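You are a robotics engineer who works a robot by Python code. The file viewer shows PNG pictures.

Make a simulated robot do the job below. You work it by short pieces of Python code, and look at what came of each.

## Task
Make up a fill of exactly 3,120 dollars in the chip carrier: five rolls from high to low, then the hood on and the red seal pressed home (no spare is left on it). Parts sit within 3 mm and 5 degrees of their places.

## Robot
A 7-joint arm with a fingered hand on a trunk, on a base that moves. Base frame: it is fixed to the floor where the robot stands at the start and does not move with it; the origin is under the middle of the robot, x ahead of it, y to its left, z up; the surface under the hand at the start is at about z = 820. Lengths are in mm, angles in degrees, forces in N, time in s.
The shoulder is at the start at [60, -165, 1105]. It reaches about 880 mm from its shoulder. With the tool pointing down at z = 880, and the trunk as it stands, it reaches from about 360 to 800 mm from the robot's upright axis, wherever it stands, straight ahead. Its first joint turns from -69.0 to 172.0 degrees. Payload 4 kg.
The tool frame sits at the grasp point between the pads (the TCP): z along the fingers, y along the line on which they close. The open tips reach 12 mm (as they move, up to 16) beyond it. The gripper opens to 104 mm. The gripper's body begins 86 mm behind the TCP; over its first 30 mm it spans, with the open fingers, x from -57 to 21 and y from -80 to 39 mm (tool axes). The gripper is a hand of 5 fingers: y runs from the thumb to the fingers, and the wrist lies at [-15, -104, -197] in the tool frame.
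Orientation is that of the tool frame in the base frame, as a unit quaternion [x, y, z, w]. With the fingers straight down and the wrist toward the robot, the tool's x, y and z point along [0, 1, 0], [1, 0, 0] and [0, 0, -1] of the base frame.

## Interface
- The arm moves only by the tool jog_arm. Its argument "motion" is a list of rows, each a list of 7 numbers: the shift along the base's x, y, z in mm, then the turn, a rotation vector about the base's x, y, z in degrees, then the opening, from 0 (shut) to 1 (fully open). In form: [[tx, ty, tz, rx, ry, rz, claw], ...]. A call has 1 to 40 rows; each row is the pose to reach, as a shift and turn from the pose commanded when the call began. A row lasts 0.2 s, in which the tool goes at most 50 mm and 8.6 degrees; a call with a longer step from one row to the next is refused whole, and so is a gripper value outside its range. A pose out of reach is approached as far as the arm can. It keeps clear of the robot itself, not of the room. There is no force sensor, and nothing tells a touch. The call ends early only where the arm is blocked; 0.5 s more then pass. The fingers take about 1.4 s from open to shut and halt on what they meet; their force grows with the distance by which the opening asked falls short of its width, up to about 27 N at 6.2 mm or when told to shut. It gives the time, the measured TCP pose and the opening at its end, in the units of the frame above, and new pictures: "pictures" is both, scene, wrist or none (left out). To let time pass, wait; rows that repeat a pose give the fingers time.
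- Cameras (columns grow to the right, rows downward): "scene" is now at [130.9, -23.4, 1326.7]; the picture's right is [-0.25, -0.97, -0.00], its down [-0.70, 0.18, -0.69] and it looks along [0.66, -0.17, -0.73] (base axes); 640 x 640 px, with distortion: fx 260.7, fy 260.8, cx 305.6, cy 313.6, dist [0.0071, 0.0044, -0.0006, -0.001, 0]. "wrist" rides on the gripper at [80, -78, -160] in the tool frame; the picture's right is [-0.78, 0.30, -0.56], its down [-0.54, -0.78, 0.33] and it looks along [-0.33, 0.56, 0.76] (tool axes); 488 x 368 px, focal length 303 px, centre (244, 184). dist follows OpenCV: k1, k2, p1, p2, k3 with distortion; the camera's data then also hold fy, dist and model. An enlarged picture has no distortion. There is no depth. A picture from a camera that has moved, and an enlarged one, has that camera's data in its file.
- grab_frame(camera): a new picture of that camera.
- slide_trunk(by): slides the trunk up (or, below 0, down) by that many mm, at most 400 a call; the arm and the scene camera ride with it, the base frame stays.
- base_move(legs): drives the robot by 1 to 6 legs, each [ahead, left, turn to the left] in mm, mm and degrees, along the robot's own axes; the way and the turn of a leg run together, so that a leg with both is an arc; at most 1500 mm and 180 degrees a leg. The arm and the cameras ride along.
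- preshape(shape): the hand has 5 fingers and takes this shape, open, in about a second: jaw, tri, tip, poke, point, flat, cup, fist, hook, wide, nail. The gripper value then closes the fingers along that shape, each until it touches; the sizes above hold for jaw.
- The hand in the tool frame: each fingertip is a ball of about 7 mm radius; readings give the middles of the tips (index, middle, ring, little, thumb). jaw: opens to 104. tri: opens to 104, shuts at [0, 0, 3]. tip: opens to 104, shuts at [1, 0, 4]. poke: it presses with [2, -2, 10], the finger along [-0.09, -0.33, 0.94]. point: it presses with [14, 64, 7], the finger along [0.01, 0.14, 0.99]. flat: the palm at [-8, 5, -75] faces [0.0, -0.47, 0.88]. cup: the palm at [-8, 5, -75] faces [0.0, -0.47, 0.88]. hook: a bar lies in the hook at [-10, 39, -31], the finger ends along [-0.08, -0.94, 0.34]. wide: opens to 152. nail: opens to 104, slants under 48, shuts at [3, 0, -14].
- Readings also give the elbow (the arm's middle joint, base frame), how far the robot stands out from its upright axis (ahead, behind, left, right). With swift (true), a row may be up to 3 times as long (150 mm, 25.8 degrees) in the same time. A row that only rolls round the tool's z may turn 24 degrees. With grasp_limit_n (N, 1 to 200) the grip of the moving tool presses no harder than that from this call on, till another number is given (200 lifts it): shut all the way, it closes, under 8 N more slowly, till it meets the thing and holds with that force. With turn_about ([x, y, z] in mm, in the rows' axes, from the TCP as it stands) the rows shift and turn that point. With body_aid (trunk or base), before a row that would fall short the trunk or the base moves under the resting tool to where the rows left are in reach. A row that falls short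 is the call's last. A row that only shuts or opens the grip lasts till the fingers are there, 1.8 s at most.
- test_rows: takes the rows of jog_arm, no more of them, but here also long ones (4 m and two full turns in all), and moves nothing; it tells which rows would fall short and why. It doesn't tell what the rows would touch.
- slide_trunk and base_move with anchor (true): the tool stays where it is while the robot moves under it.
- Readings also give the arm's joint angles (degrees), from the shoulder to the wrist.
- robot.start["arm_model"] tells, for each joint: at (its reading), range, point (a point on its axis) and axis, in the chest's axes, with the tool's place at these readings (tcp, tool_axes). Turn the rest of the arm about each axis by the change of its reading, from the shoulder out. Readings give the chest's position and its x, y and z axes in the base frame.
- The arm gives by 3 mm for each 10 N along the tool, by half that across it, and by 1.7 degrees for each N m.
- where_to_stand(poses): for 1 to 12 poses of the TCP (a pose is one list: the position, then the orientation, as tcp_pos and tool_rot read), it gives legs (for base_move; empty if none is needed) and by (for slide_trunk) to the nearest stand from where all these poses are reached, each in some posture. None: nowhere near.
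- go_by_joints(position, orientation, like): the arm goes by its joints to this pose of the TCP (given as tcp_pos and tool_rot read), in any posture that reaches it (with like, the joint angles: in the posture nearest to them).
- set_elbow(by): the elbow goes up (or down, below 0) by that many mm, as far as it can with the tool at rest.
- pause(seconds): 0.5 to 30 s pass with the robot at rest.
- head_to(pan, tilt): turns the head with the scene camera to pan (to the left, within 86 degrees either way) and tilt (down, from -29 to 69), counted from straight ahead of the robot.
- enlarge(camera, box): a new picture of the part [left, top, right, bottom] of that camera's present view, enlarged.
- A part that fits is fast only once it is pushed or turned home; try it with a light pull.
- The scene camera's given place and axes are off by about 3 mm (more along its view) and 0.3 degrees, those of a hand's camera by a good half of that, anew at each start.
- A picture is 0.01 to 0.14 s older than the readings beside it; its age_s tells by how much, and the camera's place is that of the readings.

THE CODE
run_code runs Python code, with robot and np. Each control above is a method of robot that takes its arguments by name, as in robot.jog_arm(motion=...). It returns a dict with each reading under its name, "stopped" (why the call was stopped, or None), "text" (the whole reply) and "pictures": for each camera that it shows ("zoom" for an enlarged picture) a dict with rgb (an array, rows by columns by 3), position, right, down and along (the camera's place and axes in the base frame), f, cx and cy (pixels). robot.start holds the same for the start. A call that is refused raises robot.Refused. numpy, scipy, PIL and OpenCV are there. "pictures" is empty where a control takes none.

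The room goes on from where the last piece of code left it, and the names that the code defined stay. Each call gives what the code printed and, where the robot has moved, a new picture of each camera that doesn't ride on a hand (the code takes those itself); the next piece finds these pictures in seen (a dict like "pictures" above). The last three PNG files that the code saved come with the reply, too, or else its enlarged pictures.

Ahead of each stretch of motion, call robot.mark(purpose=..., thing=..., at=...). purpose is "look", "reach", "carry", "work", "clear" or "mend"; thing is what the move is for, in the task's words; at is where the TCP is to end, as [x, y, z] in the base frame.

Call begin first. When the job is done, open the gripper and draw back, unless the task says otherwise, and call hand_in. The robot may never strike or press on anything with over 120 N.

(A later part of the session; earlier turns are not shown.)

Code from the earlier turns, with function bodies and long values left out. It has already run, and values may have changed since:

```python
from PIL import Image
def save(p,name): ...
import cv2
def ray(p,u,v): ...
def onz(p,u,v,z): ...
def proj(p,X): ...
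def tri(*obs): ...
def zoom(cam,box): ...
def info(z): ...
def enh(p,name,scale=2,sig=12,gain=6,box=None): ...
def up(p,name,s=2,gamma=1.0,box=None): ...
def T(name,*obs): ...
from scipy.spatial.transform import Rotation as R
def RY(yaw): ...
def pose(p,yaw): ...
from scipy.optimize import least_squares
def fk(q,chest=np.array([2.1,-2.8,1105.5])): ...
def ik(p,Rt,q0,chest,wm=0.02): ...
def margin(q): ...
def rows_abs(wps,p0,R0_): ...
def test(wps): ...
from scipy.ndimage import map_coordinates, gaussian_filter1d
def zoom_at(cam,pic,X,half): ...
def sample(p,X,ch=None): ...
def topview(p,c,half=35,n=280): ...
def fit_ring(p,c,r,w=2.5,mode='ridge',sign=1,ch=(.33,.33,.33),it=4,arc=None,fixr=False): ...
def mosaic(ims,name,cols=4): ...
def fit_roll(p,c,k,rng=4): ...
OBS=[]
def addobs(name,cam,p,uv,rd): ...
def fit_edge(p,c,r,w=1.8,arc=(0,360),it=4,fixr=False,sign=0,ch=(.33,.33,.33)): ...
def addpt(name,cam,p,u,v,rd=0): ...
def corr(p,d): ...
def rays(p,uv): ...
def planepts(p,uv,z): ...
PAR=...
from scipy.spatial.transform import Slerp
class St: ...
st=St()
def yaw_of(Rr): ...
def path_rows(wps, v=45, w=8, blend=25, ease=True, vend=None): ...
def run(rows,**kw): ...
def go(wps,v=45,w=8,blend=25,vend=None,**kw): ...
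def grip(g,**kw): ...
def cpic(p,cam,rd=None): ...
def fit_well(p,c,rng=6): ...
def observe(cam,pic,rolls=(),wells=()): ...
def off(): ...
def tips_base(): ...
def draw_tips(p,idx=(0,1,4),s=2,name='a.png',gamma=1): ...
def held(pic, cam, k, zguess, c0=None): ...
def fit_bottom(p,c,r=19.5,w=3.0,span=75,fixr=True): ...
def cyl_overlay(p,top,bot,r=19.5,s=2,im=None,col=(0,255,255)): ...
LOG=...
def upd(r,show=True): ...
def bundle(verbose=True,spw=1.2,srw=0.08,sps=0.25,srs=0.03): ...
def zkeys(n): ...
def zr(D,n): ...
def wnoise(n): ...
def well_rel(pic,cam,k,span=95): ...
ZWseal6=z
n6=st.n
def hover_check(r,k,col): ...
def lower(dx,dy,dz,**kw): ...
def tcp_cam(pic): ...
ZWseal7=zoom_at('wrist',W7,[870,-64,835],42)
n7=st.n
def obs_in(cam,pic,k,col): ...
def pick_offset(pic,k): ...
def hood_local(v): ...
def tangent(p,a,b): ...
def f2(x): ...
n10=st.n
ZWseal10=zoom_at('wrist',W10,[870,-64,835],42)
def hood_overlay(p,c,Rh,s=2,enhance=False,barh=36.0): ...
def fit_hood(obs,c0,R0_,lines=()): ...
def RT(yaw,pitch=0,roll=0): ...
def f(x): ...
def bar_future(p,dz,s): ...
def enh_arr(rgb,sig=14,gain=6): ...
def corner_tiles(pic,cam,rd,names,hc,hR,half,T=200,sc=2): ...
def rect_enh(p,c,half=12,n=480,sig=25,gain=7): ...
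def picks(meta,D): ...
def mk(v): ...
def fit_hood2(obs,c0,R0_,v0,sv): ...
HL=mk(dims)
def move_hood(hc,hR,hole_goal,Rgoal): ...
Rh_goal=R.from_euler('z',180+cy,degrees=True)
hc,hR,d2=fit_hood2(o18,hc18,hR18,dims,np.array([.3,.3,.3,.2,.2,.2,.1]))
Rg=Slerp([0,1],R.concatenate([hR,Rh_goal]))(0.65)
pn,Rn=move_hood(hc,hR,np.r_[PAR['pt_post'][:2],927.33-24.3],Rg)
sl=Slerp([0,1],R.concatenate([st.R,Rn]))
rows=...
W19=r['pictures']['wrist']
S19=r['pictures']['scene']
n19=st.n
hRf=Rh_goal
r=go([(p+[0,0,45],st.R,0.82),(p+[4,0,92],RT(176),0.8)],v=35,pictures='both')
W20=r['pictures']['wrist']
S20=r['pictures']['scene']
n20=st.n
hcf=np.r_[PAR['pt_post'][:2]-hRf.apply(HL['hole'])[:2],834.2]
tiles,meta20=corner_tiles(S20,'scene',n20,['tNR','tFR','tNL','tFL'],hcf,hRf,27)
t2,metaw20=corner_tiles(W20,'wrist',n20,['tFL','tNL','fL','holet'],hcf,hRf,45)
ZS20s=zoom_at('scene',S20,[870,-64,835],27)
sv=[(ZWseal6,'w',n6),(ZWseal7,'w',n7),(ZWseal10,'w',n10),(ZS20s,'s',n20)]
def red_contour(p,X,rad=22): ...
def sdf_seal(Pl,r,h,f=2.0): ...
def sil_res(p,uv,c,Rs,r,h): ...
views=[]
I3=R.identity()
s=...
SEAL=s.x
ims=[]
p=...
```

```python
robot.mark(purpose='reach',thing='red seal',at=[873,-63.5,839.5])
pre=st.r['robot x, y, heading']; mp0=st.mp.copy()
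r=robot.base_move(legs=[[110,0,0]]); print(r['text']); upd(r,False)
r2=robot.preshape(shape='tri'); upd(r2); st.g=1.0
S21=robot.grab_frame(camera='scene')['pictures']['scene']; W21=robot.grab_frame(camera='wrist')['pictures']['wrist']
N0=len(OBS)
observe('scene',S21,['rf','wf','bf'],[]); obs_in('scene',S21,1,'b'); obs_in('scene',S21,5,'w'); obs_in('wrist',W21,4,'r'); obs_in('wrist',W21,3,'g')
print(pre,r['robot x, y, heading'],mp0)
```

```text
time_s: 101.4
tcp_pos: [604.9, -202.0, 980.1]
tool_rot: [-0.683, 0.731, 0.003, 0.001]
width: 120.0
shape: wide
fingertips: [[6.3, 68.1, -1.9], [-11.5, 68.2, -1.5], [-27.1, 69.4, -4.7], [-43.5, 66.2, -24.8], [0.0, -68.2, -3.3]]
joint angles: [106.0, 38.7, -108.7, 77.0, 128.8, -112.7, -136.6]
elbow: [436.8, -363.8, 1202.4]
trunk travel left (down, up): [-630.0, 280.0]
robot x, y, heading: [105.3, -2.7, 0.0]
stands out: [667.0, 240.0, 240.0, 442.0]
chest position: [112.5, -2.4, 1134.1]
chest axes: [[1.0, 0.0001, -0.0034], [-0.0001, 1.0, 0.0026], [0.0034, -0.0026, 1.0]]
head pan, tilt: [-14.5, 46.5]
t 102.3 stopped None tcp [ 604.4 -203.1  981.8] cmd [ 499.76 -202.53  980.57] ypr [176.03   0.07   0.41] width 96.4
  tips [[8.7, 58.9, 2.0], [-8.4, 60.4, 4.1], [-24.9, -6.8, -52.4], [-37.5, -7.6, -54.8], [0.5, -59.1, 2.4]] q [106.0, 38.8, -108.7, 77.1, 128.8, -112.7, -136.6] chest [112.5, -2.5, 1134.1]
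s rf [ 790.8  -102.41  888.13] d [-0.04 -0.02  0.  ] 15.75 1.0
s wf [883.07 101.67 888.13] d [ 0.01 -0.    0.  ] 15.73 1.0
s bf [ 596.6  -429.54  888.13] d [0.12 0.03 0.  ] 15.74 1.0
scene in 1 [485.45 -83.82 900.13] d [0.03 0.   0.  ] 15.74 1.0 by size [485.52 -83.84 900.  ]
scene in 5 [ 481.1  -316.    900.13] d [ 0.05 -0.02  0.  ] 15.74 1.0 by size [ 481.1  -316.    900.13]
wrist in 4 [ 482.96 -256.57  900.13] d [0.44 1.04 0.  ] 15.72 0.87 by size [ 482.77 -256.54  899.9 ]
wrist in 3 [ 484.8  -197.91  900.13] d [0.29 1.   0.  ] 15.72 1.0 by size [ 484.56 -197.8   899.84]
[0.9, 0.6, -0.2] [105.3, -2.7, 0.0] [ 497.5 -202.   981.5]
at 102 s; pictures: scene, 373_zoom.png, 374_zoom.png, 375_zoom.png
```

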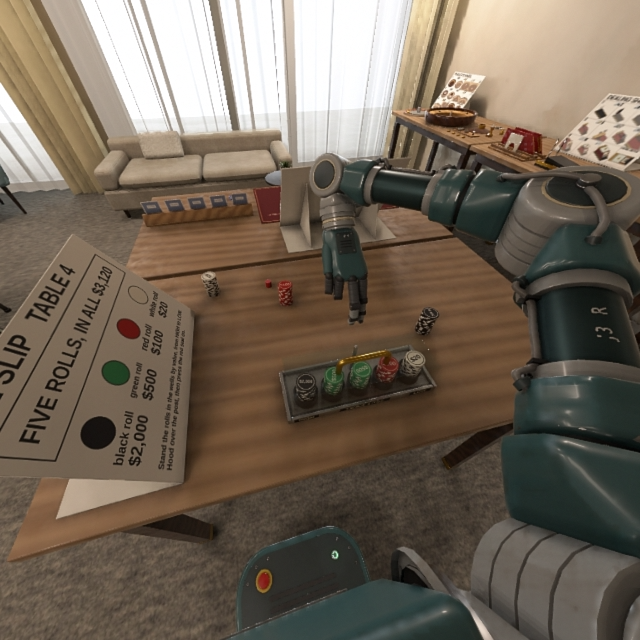

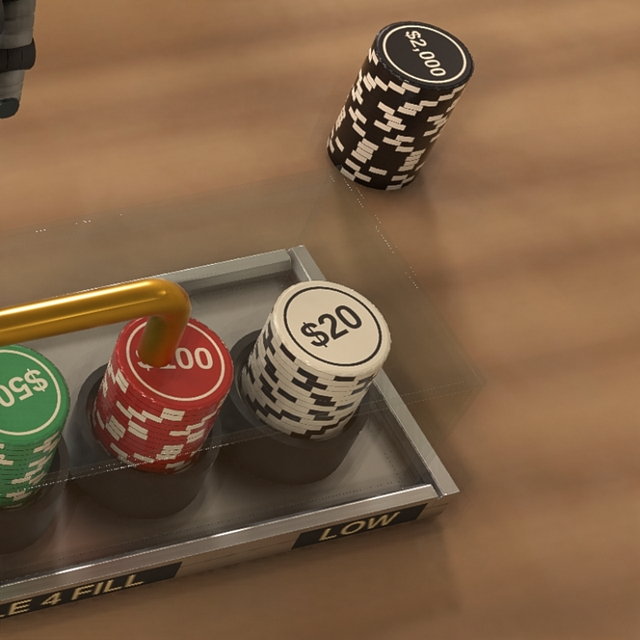

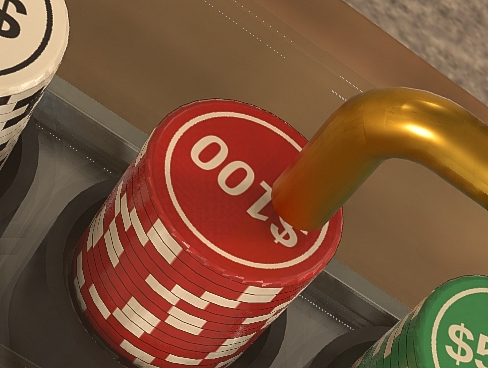

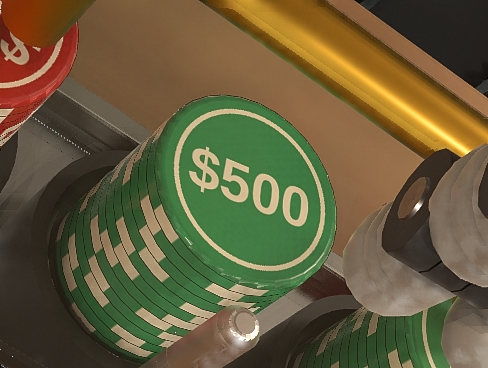

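```python
st.p=st.p+[108.3,0,0]; LOG[st.n]=(st.mp.copy(),st.p.copy())
g=SEAL[:2]+[1.8+2.7,-1.2]
p=st.p.copy(); B=np.r_[g[0]-6,g[1]-4,945]
wps=[(p*0.67+0.33*B,RT(118),0.8),(p*0.33+0.67*B,RT(60),0.6),(B,RT(3),0.45),(np.r_[g,925],RT(0),0.42),(np.r_[g,868],RT(0),0.4)]
rows=path_rows(wps,v=45,w=8.2,blend=14); print(len(rows))
t=robot.test_rows(motion=rows_abs(rows+[(np.r_[g,839],RT(0),0.4)],st.p,st.R)); print(t['text']); assert 'every row' in t['text']
r=run(rows,pictures='both'); W22=r['pictures']['wrist']; S22=r['pictures']['scene']; n22=st.n
Z22=cpic(zoom_at('wrist',W22,SEAL[:3]+[0,0,11],45),'w'); cc,mm=red_contour(Z22,SEAL[:3]+[0,0,11])
s=least_squares(lambda x:np.r_[sil_res(Z22,cc[::4],x,I3,SEAL[3],SEAL[4]),(x[2]-SEAL[2])/1.0*3],SEAL[:3],loss='cauchy',f_scale=0.3,diff_step=1e-5)
print('seal',s.x,'rel tcp_cam',s.x-tcp_cam(W22),'rel tcp',s.x-st.mp,np.median(np.abs(s.fun))); seal22=s.x
up(W22,'a.png',2); Image.fromarray(cyl_overlay(Z22,s.x+[0,0,SEAL[4]],s.x,SEAL[3])).save('b.png')
```

```text
25
every row is in reach
fingertips at the last pose, as now bent (base frame): [[933.0, -55.0, 837.0], [933.0, -73.0, 835.0], [866.0, -89.0, 893.0], [865.0, -101.0, 896.0], [814.0, -64.0, 837.0]]
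t 108.4 stopped None tcp [874.5 -64.5 866.2] cmd [876.8  -64.71 868.  ] ypr [-0.   -0.16 -0.32] width 41.5
  tips [[9.0, 28.2, 3.7], [-9.4, 27.8, 3.5], [-24.7, -6.9, -54.8], [-37.6, -7.9, -62.3], [0.5, -28.5, 3.2]] q [97.7, 13.5, -123.5, 53.7, 85.7, -41.7, 51.1] chest [112.3, -2.7, 1133.2]
seal [870.82 -62.49 823.65] rel tcp_cam [ -2.83   1.61 -45.03] rel tcp [ -3.68   2.01 -42.55] 0.03864080023708838
at 108 s; pictures: scene, a.png, b.png
```

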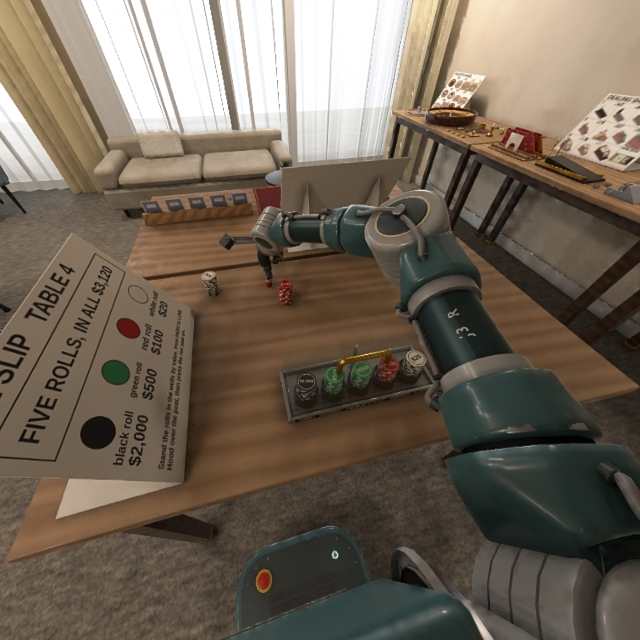

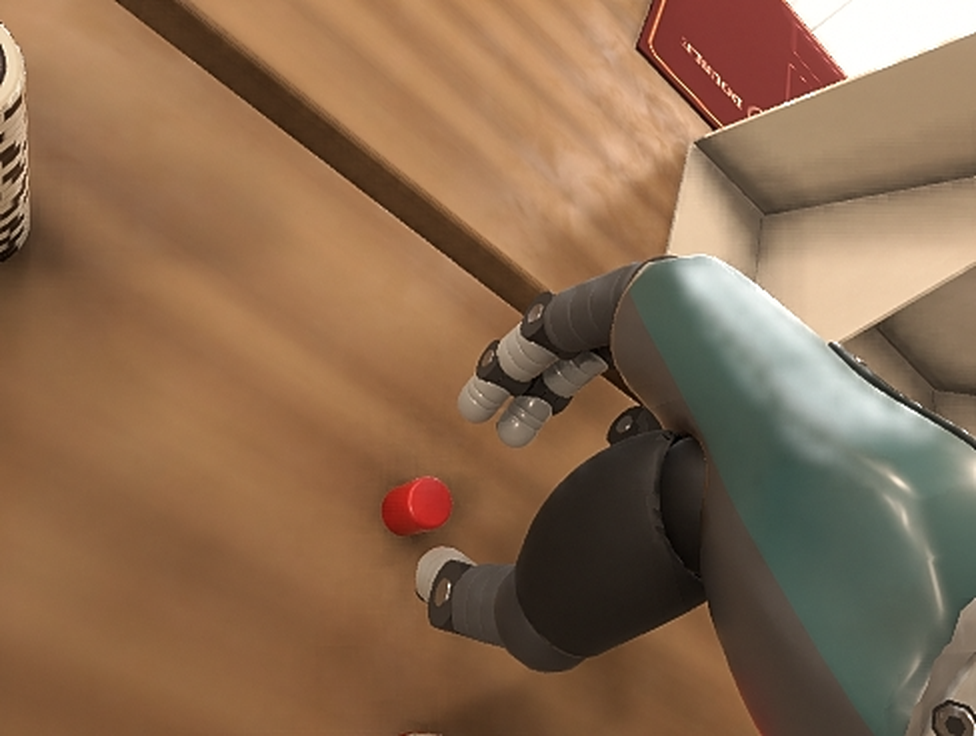

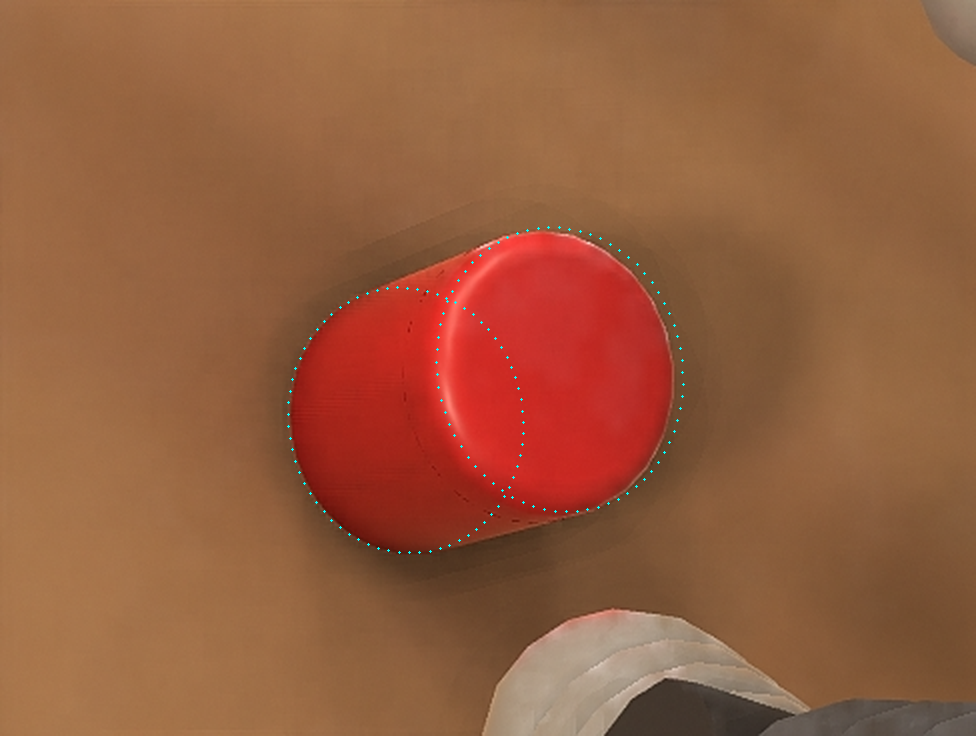

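```python
s=least_squares(lambda x:sil_res(Z22,cc[::4],np.r_[x[:2],822.1],I3,x[2],x[3]),[872,-63,9,22],loss='cauchy',f_scale=0.3,diff_step=1e-5); print(s.x); SR,SH=s.x[2:]
rel=np.r_[s.x[:2],822.1]-tcp_cam(W22); print(rel)
d=rel-np.array([-0.5,0.4,-17.3]); d[2]=max(d[2],-28.7); print('move',d)
r=go([(st.p+[d[0],d[1],-10],0,0.36),(st.p+d,0,0.3)],v=14,blend=4)
r=grip(0.0,grasp_limit_n=7,pictures='both'); W23=r['pictures']['wrist']; S23=r['pictures']['scene']
Z23=cpic(zoom_at('wrist',W23,st.mp-[0,0,6],50),'w'); up(Z23,'a.png',2)
Zs23=cpic(zoom_at('scene',S23,st.mp-[0,0,6],27),'s'); up(Zs23,'b.png',1.4)
```

```text
[871.44 -63.17   8.93  21.12]
[ -2.21   0.94 -46.58]
move [ -1.71   0.54 -28.7 ]
t 109.7 stopped None tcp [872.6 -63.  839.1] cmd [875.09 -64.17 839.3 ] ypr [-0.   -0.16 -0.32] width 28.5
  tips [[9.2, 22.6, 3.8], [-8.8, 22.7, 3.7], [-25.1, -7.2, -55.9], [-35.8, -7.7, -61.8], [0.2, -19.9, 2.3]] q [95.0, 13.1, -124.0, 53.1, 83.1, -39.8, 53.2] chest [112.4, -2.6, 1133.2]
t 111.1 stopped None tcp [871.7 -64.4 838.6] cmd [875.09 -64.17 839.3 ] ypr [-0.   -0.16 -0.32] width 8.9
  tips [[8.8, 10.0, 4.1], [-9.0, 10.2, 4.1], [-25.1, -7.2, -55.9], [-35.8, -7.7, -61.8], [0.3, -15.8, 3.1]] q [95.0, 13.1, -123.9, 52.9, 83.2, -39.8, 53.0] chest [112.3, -2.6, 1133.2]
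at 111 s; pictures: scene, a.png, b.png
```

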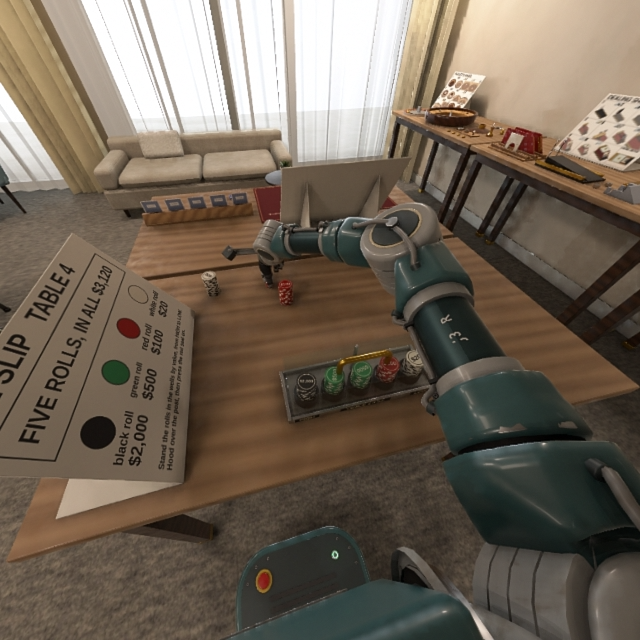

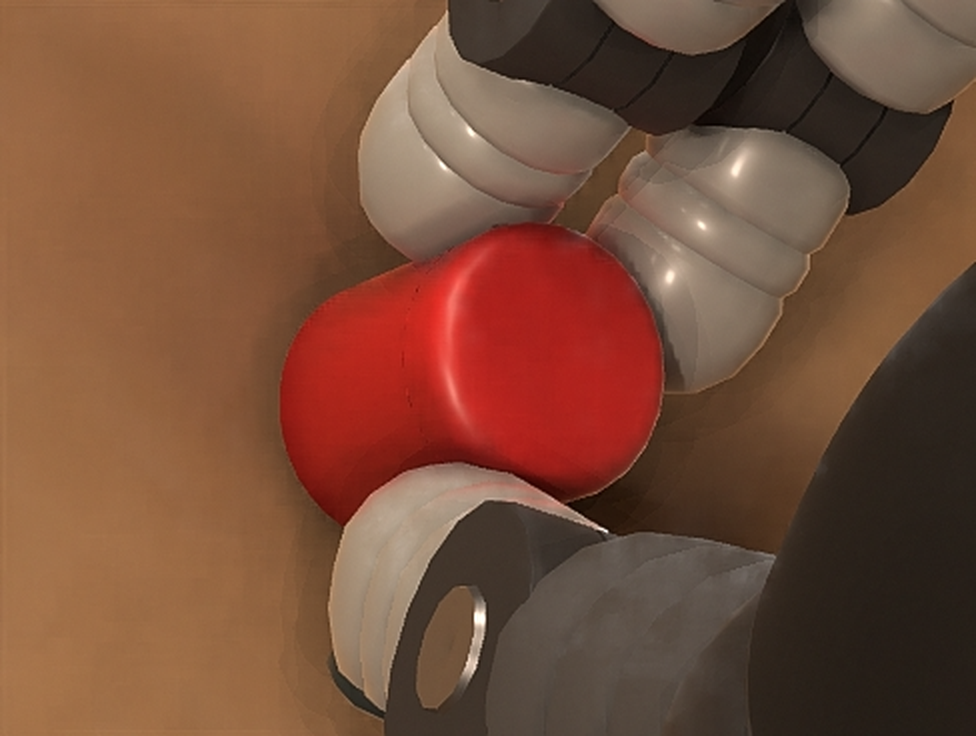

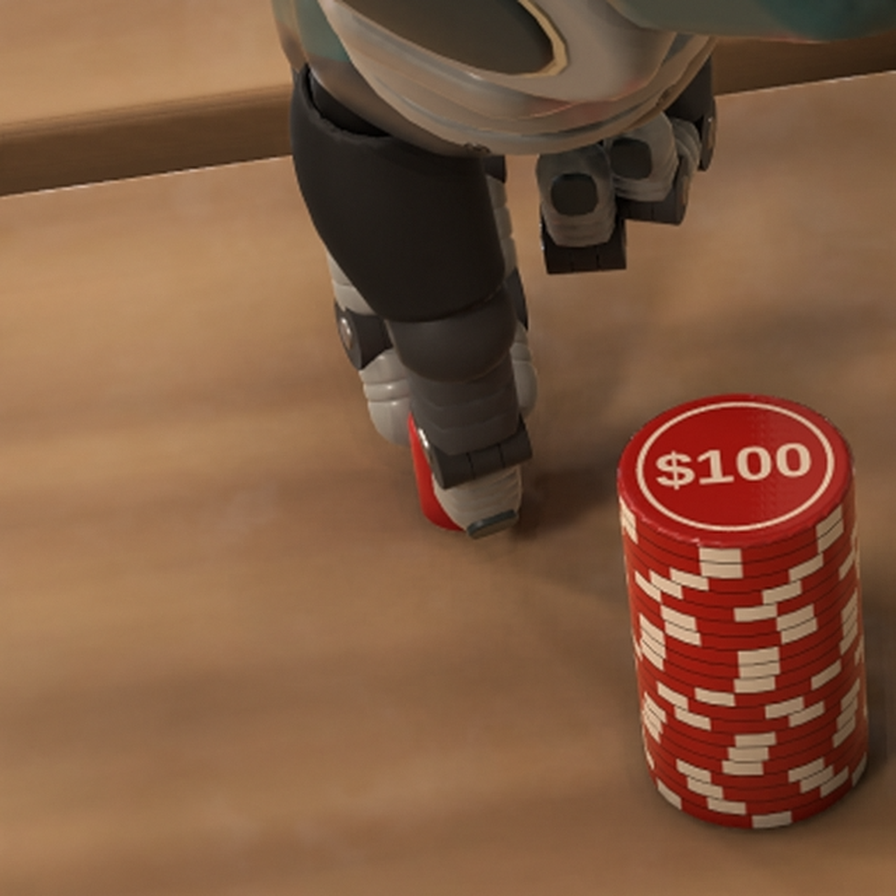

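```python
def fit_seal(views,c0,R0_=I3,prior=None):
    # contour points hidden by fingers lie inside the outline: they are let off
    def f(x):
        Rs=R.from_rotvec([x[3],x[4],0],degrees=True)*R0_
        e=np.concatenate([sil_res(p,uv,x[:3],Rs,SR,SH) for p,uv in views])
        e=np.where(e<0,-0.12*np.sqrt(np.log1p((e/0.12)**2)),e)
        return np.r_[e,x[3:]*0.01] if prior is None else np.r_[e,x[3:]*0.01,(x[2]-prior[0])*prior[1]]
    s=least_squares(f,np.r_[c0,0.01,0.01],diff_step=None,x_scale=[1,1,1,3,3],jac='3-point')
    Rs=R.from_rotvec([s.x[3],s.x[4],0],degrees=True)*R0_
    e=np.concatenate([sil_res(p,uv,s.x[:3],Rs,SR,SH) for p,uv in views])
    print('seal base',s.x[:3],'tilt xy',s.x[3:],'inliers',(np.abs(e)<0.15).mean().round(2)); return s.x[:3],Rs
def hull_pts(cc,tol=1.0):
    h=cv2.convexHull(cc.astype(np.float32)); return np.array([q for q in cc if cv2.pointPolygonTest(h,(float(q[0]),float(q[1])),True)<tol])
def seal_overlay(p,c,Rs,uv=None,s=2):
    im=np.array(Image.fromarray(p['rgb']).resize((int(p['rgb'].shape[1]*s),int(p['rgb'].shape[0]*s)),Image.LANCZOS))
    th=np.radians(np.arange(0,360,6.))
    for z_,r_ in ((0,SR),(SH-2,SR),(SH,SR-2)):
        for q in proj(p,c+Rs.apply(np.stack([r_*np.cos(th),r_*np.sin(th),0*th+z_],1)))*s: cv2.circle(im,(int(q[0]),int(q[1])),1,(0,255,255),-1)
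    if uv is not None:
        for q in uv*s: cv2.circle(im,(int(q[0]),int(q[1])),1,(255,255,0),-1)
    return im
cc,_=red_contour(Z23,st.mp-[0,0,6]); uv23=hull_pts(cc)[::3]; c23,Rs23=fit_seal([(Z23,uv23)],np.r_[st.mp[:2],822.]); print('in tool',st.mR.inv().apply(c23-tcp_cam(W23)))
robot.mark(purpose='carry',thing='red seal',at=[525,-200,925])
p=st.p.copy(); r=run([(p+[0,0,z],st.R,0) for z in (6,16,26)],pictures='wrist'); W24=r['pictures']['wrist']
Z24=cpic(zoom_at('wrist',W24,st.mp-[0,0,6],50),'w'); cc,_=red_contour(Z24,st.mp-[0,0,6]); uv24=hull_pts(cc)[::3]
c24,Rs24=fit_seal([(Z24,uv24)],st.mp-[0,0,17.]); srel=st.mR.inv().apply(c24-tcp_cam(W24)); print('in tool',srel)
Image.fromarray(seal_overlay(Z24,c24,Rs24,uv24)).save('a.png')
```

```text
seal base [870.95 -63.01 822.73] tilt xy [-0.76 -0.77] inliers 0.96
in tool [ 0.99 -1.85 17.04]
t 112.2 stopped None tcp [873.1 -64.2 866. ] cmd [875.09 -64.17 865.3 ] ypr [-0.   -0.16 -0.32] width 8.9
  tips [[8.8, 10.0, 4.1], [-8.2, 9.8, 3.6], [-25.0, -6.4, -64.5], [-36.1, -5.9, -70.5], [-0.1, -15.3, 3.4]] q [97.3, 14.0, -122.3, 54.4, 84.0, -42.3, 51.8] chest [112.3, -2.6, 1133.2]
seal base [872.28 -66.06 847.07] tilt xy [-2.05  1.28] inliers 0.97
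in tool [-1.54 -0.23 20.52]
at 112 s; pictures: scene, a.png
```

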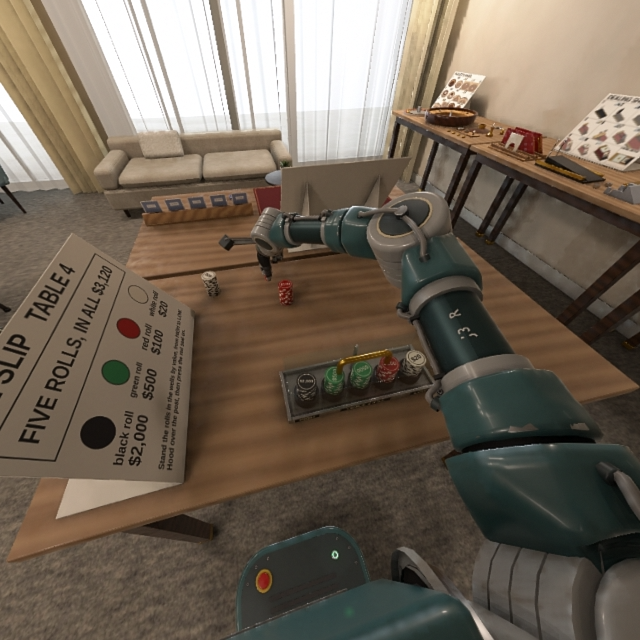

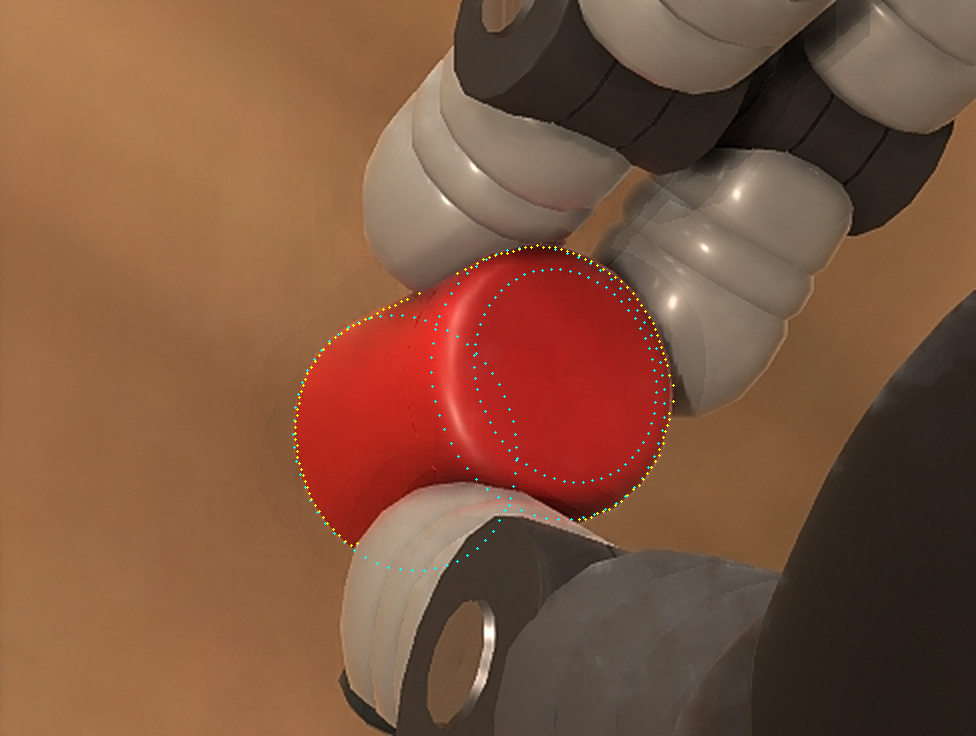

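```python
bundle(0); post=PAR['pt_post'].copy(); print(post)
srel=np.array([0,-1.0,18.0]); Rs_=RT(90)
tg=np.r_[post[:2],post[2]+5.5]-Rs_.apply(srel)+[2.5,-1.0,0]
p=st.p.copy()
wps=[([p[0],p[1],925],RT(0),0),([p[0]-30,p[1]-10,965],RT(8),0),([tg[0]+35,tg[1]+12,975],RT(88),0),([tg[0],tg[1],968],RT(90),0),(tg,RT(90),0)]
rows=path_rows(wps,v=38,w=7.5,blend=14,vend=8); print(len(rows))
t=robot.test_rows(motion=rows_abs(rows,st.p,st.R)); print(t['text']); assert 'every row' in t['text']
r=run(rows,pictures='both'); W25=r['pictures']['wrist']; S25=r['pictures']['scene']; n25=st.n
obs_in('scene',S25,1,'b'); obs_in('scene',S25,5,'w'); obs_in('wrist',W25,3,'g'); obs_in('wrist',W25,4,'r')
up(W25,'c.png',2)
Z25r=zoom_at('wrist',W25,post+[0,0,6],50); Zs25r=zoom_at('scene',S25,post+[0,0,6],27); up(Z25r,'a.png',2); up(Zs25r,'b.png',1.5)
```

```text
[ 525.44 -200.13  922.22]
18
every row is in reach
fingertips at the last pose, as now bent (base frame): [[516.0, -190.0, 941.0], [533.0, -190.0, 943.0], [549.0, -206.0, 1010.0], [560.0, -206.0, 1016.0], [526.0, -215.0, 943.0]]
t 116.4 stopped None tcp [ 523.6 -200.1  947.7] cmd [ 527.94 -200.13  945.72] ypr [90.23 -0.11  0.23] width 8.9
  tips [[8.5, 9.8, 3.6], [-9.1, 11.6, 4.3], [-25.1, -5.5, -63.8], [-36.7, -6.3, -70.4], [-0.1, -15.3, 3.4]] q [102.2, 74.6, -102.0, 114.2, 123.5, -66.3, -58.0] chest [110.8, -4.2, 1133.8]
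scene in 1 [485.28 -83.85 900.1 ] d [-0.14 -0.12  0.  ] 15.75 1.0 by size [485.15 -83.82 900.35]
scene in 5 [ 481.06 -315.97  900.1 ] d [-0.01 -0.05  0.  ] 15.74 1.0 by size [ 481.08 -315.99  900.07]
wrist in 3 [ 484.38 -199.26  900.1 ] d [-0.13 -0.42  0.  ] 15.83 0.62 by size [ 484.14 -199.7   901.28]
wrist in 4 [ 482.36 -257.85  900.1 ] d [-0.18 -0.31  0.  ] 15.74 0.86 by size [ 482.36 -257.85  900.07]
at 116 s; pictures: scene, c.png, a.png, b.png
```

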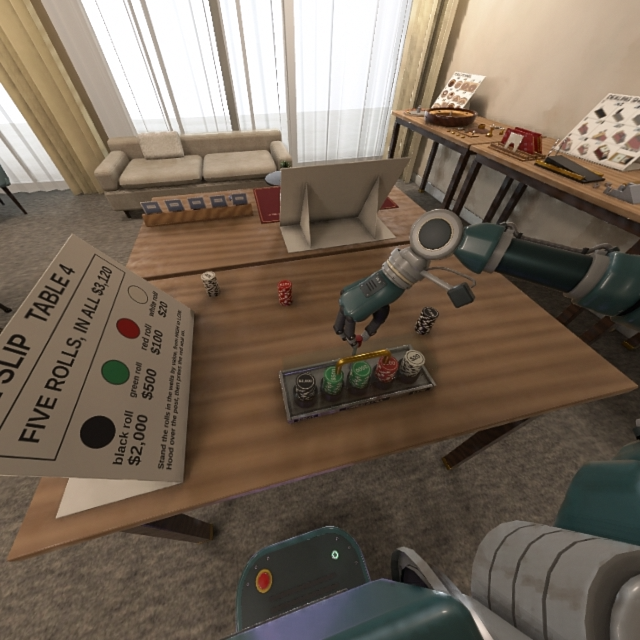

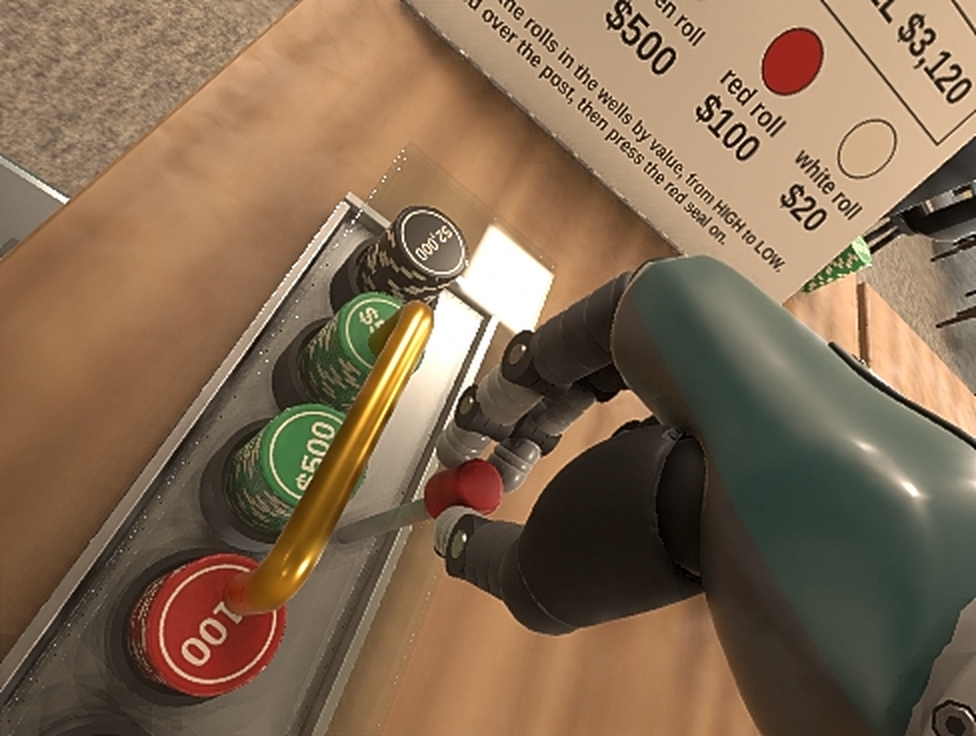

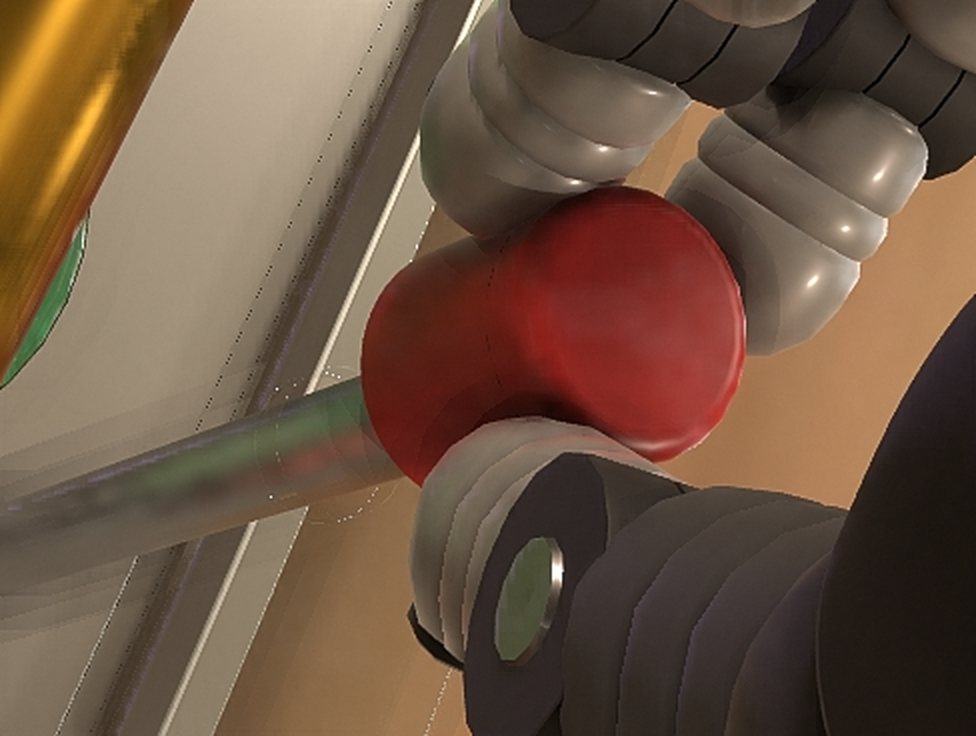

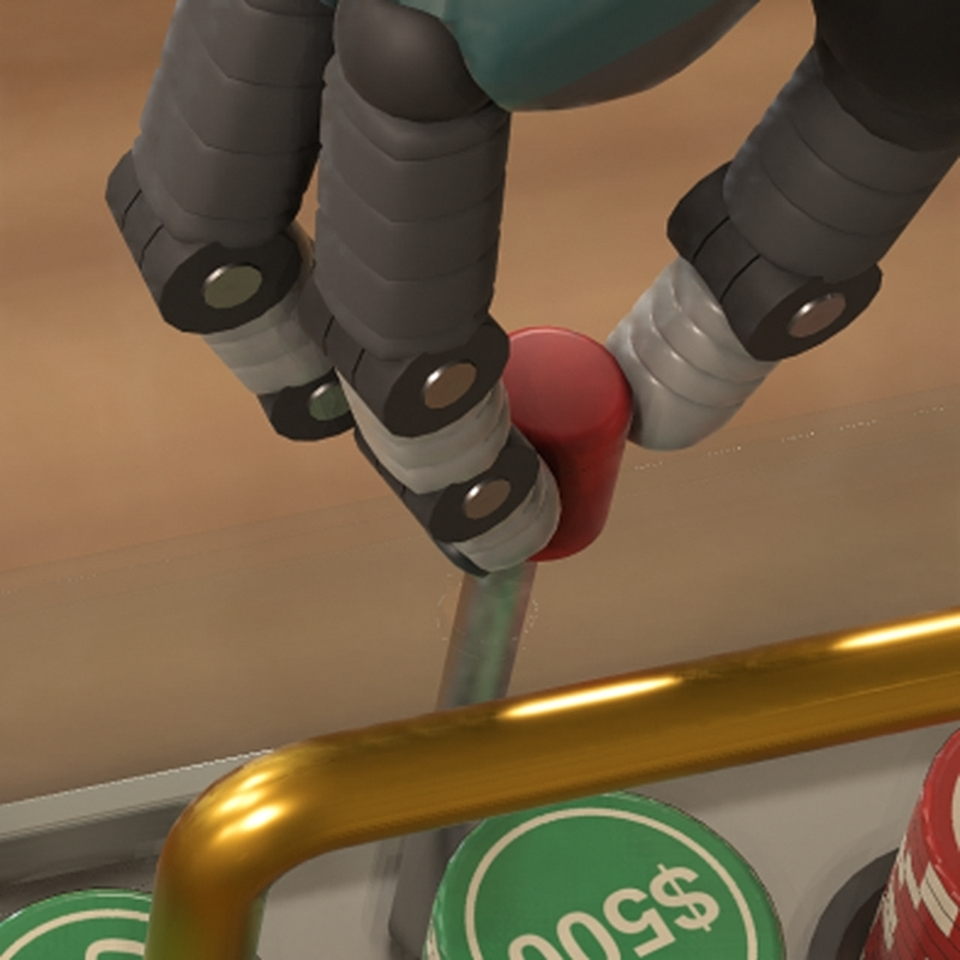

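```python
bundle(0); post=PAR['pt_post'].copy()
def post_reg(p,zr_=(906,916),zc=None):
    # shift the camera sideways so that the model post lies between the two seen edges
    o=p['position']; v=post[:2]-o[:2]; v/=np.linalg.norm(v); n=np.array([-v[1],v[0],0])
    ss=np.arange(-7,7,0.04); zz=np.linspace(*zr_,30)
    X=np.r_[post[:2],0]+ss[None,:,None]*n+zz[:,None,None]*np.array([0,0,1.])
    I=sample(p,X); G=np.linalg.norm(gaussian_filter1d(I,3,axis=1,order=1),axis=2); gm=np.median(G,0)
    a=ss[(ss<-2.3)&(ss>-5.3)][gm[(ss<-2.3)&(ss>-5.3)].argmax()]; b=ss[(ss>2.3)&(ss<5.3)][gm[(ss>2.3)&(ss<5.3)].argmax()]
    print('post edges',round(a,2),round(b,2)); q=dict(p); q['position']=o-n*(a+b)/2; return q
Z25=post_reg(cpic(Z25r,'w',n25),(890,912)); Zs25=post_reg(cpic(Zs25r,'s',n25),(893,912))
def red_contour2(p,X):
    im=p['rgb'].astype(float); m=((im[...,0]>1.62*im[...,1])&(im[...,0]>35)&(im[...,1]<1.35*im[...,2]+8)).astype(np.uint8)
    m=cv2.morphologyEx(m,cv2.MORPH_OPEN,np.ones((3,3),np.uint8)); m=cv2.morphologyEx(m,cv2.MORPH_CLOSE,np.ones((5,5),np.uint8))
    n,lab=cv2.connectedComponents(m); u,v=proj(p,X)[0]
    ys,xs=np.nonzero(m); j=np.argmin((xs-u)**2+(ys-v)**2); mm=(lab==lab[ys[j],xs[j]]).astype(np.uint8)
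    return max(cv2.findContours(mm,cv2.RETR_EXTERNAL,cv2.CHAIN_APPROX_NONE)[0],key=len)[:,0].astype(float)+0.5
X=post+[0,0,24]
uvw=hull_pts(red_contour2(Z25,X))[::3]; uvs=hull_pts(red_contour2(Zs25,X)); uvs=uvs[uvs[:,0]>516/1.5][::2]; uvs=uvs[~((uvs[:,0]<560/1.5)&(uvs[:,1]>400/1.5)&(uvs[:,1]<552/1.5))]
c25,Rs25=fit_seal([(Z25,uvw),(Zs25,uvs)],post+[0,0,6]); print('post - seal base',post-c25,'top',post-(c25+Rs25.apply([0,0,SH])))
Image.fromarray(seal_overlay(Z25,c25,Rs25,uvw)).save('a.png'); Image.fromarray(seal_overlay(Zs25,c25,Rs25,uvs,s=1.5)).save('b.png')
```

```text
post edges -4.2 3.76
post edges -3.84 4.04
seal base [ 523.09 -200.25  930.41] tilt xy [0.4  0.16] inliers 0.5
post - seal base [ 2.35  0.1  -8.19] top [  2.29   0.25 -29.31]
at 116 s; pictures: a.png, b.png
```

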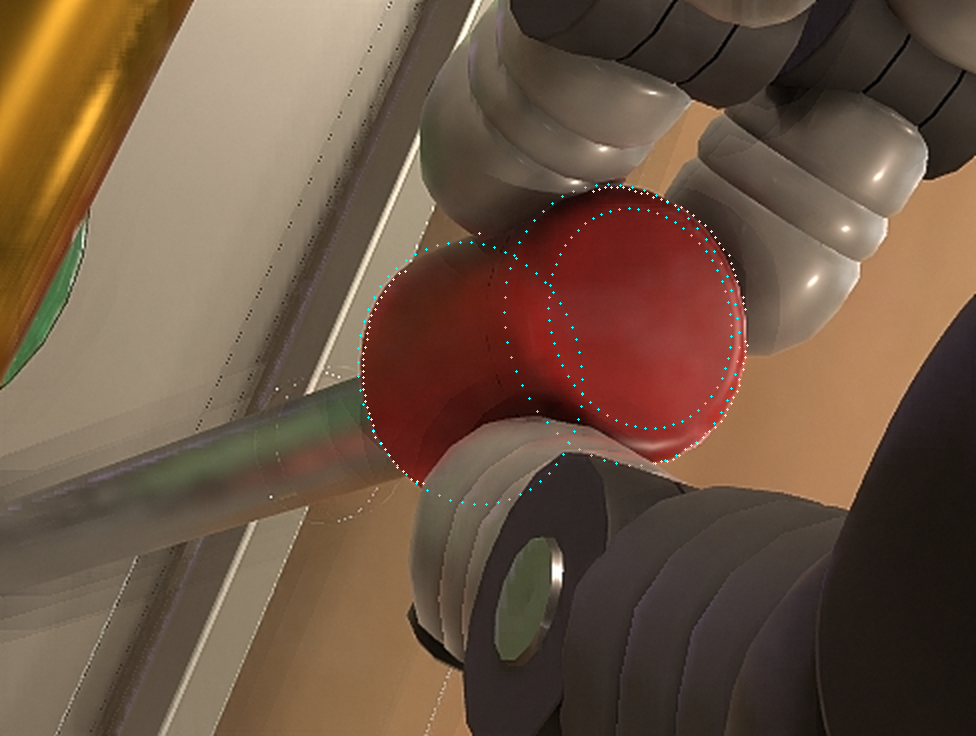

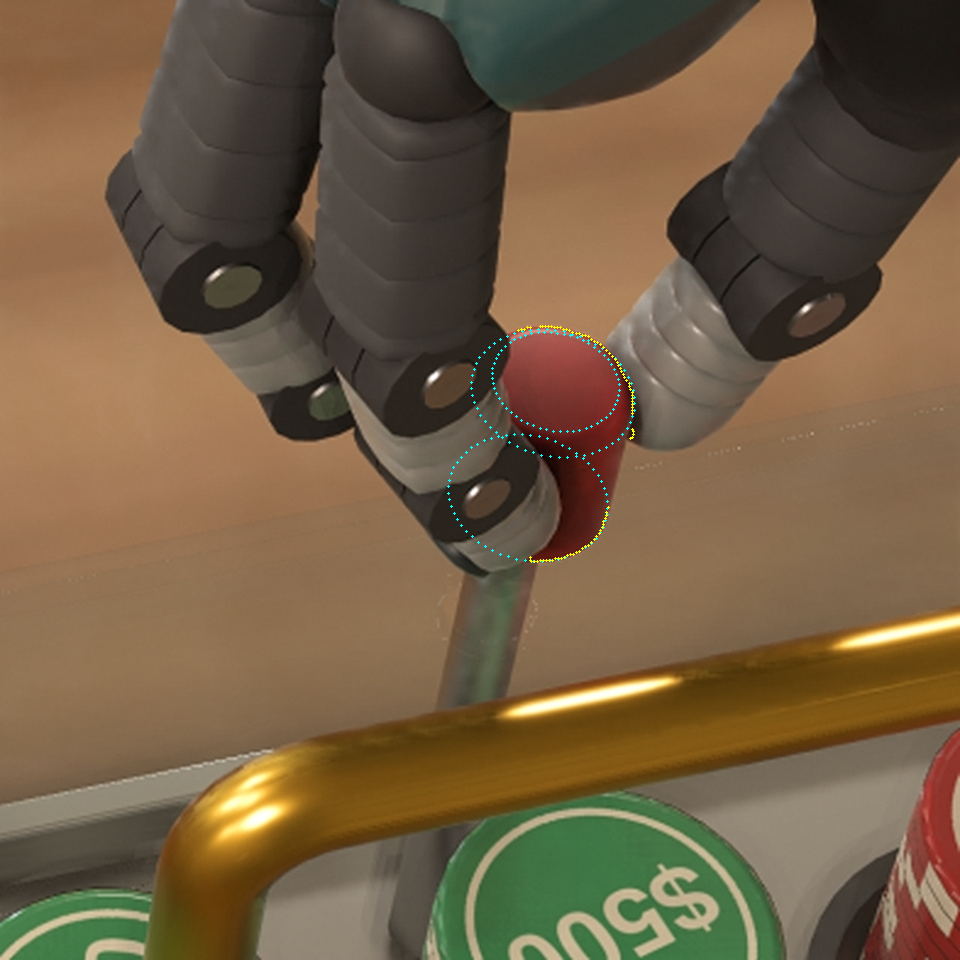

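```python
p=st.p+[2.35,0.1,0]
r=run([(p-[0,0,3],st.R,0),(p-[0,0,7],st.R,0)],pictures='both')
def seal_check(r,zguess,mask=True):
    Wp=r['pictures']['wrist']; Sp=r['pictures']['scene']
    obs_in('scene',Sp,1,'b'); obs_in('scene',Sp,5,'w'); obs_in('wrist',Wp,4,'r'); bundle(0)
    Zw=post_reg(cpic(zoom_at('wrist',Wp,np.r_[post[:2],zguess-2],50),'w',st.n),(885,min(908,zguess-14))); Zs=post_reg(cpic(zoom_at('scene',Sp,np.r_[post[:2],zguess],27),'s',st.n),(890,min(908,zguess-10)))
    X=np.r_[post[:2],zguess+18]
    uvw=hull_pts(red_contour2(Zw,X))[::3]; uvs=hull_pts(red_contour2(Zs,X))[::2]
    c,Rs=fit_seal([(Zw,uvw),(Zs,uvs)],np.r_[post[:2],zguess]); print('post - seal base',post-c)
    Image.fromarray(seal_overlay(Zw,c,Rs,uvw)).save('a.png'); Image.fromarray(seal_overlay(Zs,c,Rs,uvs,s=1.5)).save('b.png'); return c,Rs
c26,Rs26=seal_check(r,923.4)
```

```text
t 117.0 stopped None tcp [ 526.7 -200.3  939.5] cmd [ 530.29 -200.03  938.72] ypr [90.23 -0.11  0.23] width 8.9
  tips [[8.5, 9.8, 3.6], [-9.1, 11.6, 4.3], [-25.1, -5.5, -63.8], [-36.7, -6.3, -70.4], [-0.1, -15.3, 3.4]] q [101.3, 74.2, -102.3, 113.6, 123.1, -65.6, -58.7] chest [110.9, -4.2, 1133.8]
scene in 1 [485.34 -83.85 900.1 ] d [-0.08 -0.09  0.  ] 15.75 1.0 by size [485.23 -83.82 900.3 ]
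scene in 5 [ 481.1  -315.93  900.1 ] d [0.04 0.   0.  ] 15.74 1.0 by size [ 481.08 -315.9   900.14]
wrist in 4 [ 481.76 -257.14  900.1 ] d [-0.77  0.41  0.  ] 15.73 0.86 by size [ 481.78 -257.13  899.98]
post edges -4.24 3.76
post edges -3.88 4.0
seal base [ 525.73 -200.58  923.9 ] tilt xy [ 1.06 -0.06] inliers 0.45
post - seal base [-0.29  0.43 -1.68]
at 117 s; pictures: scene, a.png, b.png
```

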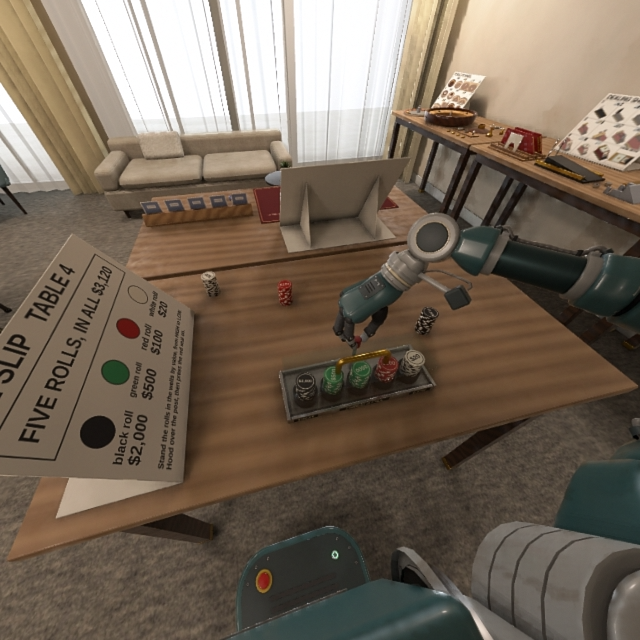

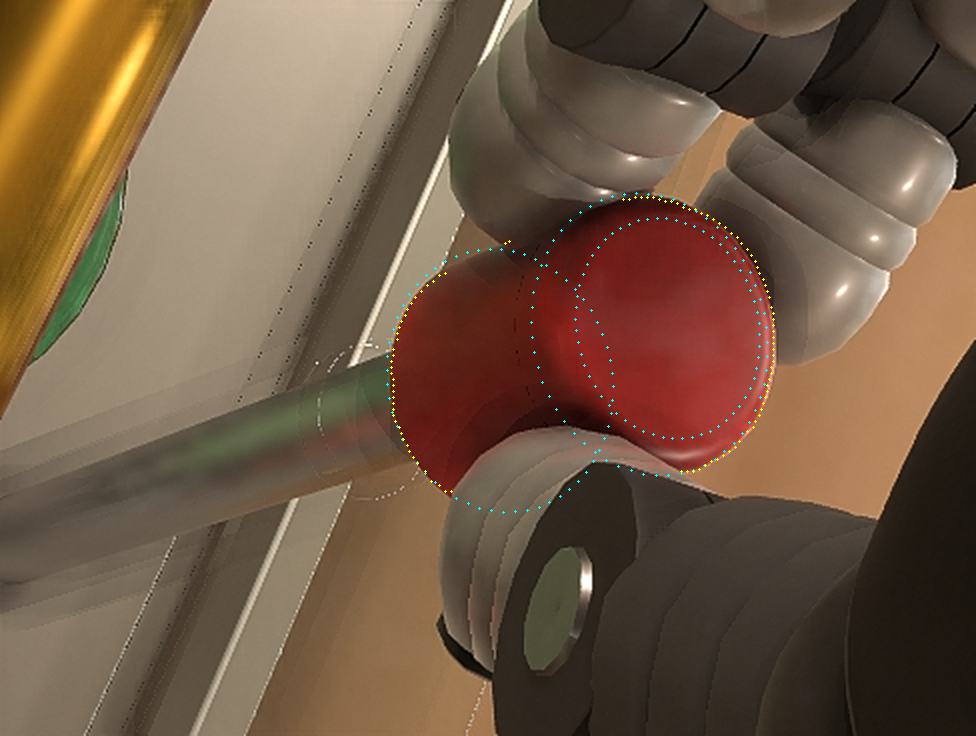

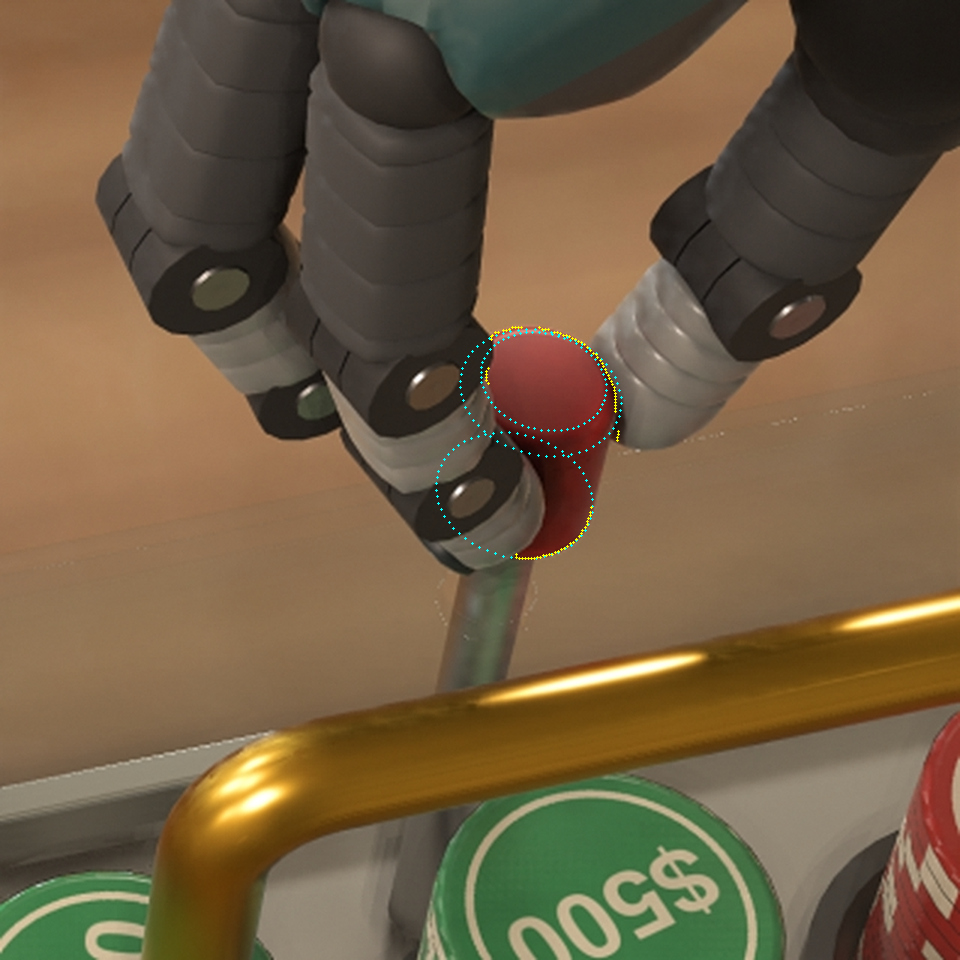

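```python
robot.mark(purpose='work',thing='red seal',at=[525.4,-200.1,923])
p=st.p+[-0.2,0.3,0]
r=run([(p-[0,0,z],st.R,0) for z in (1.5,4,7,10.5,14)],pictures='both')
c27,Rs27=seal_check(r,911)
```

```text
t 118.3 stopped None tcp [ 526.9 -200.8  927.4] cmd [ 530.09 -199.73  924.72] ypr [90.23 -0.11  0.23] width 9.0
  tips [[8.5, 9.8, 3.6], [-9.1, 11.6, 4.3], [-25.1, -5.5, -63.8], [-36.7, -6.3, -70.4], [-0.1, -15.3, 3.4]] q [99.6, 74.1, -102.8, 113.5, 122.3, -64.0, -59.7] chest [110.6, -4.1, 1133.8]
scene in 1 [485.37 -83.89 900.13] d [-0.02 -0.14  0.  ] 15.75 1.0 by size [485.25 -83.86 900.35]
scene in 5 [ 481.1  -316.04  900.13] d [ 0.08 -0.12  0.  ] 15.75 1.0 by size [ 481.03 -315.96  900.25]
wrist in 4 [ 482.59 -257.77  900.13] d [ 0.11 -0.23  0.  ] 15.81 0.86 by size [ 482.44 -257.85  900.91]
post edges -4.44 3.36
post edges -3.88 4.08
seal base [ 525.47 -200.47  910.  ] tilt xy [-0.68  1.08] inliers 0.67
post - seal base [-0.04  0.32 12.22]
at 118 s; pictures: scene, a.png, b.png
```

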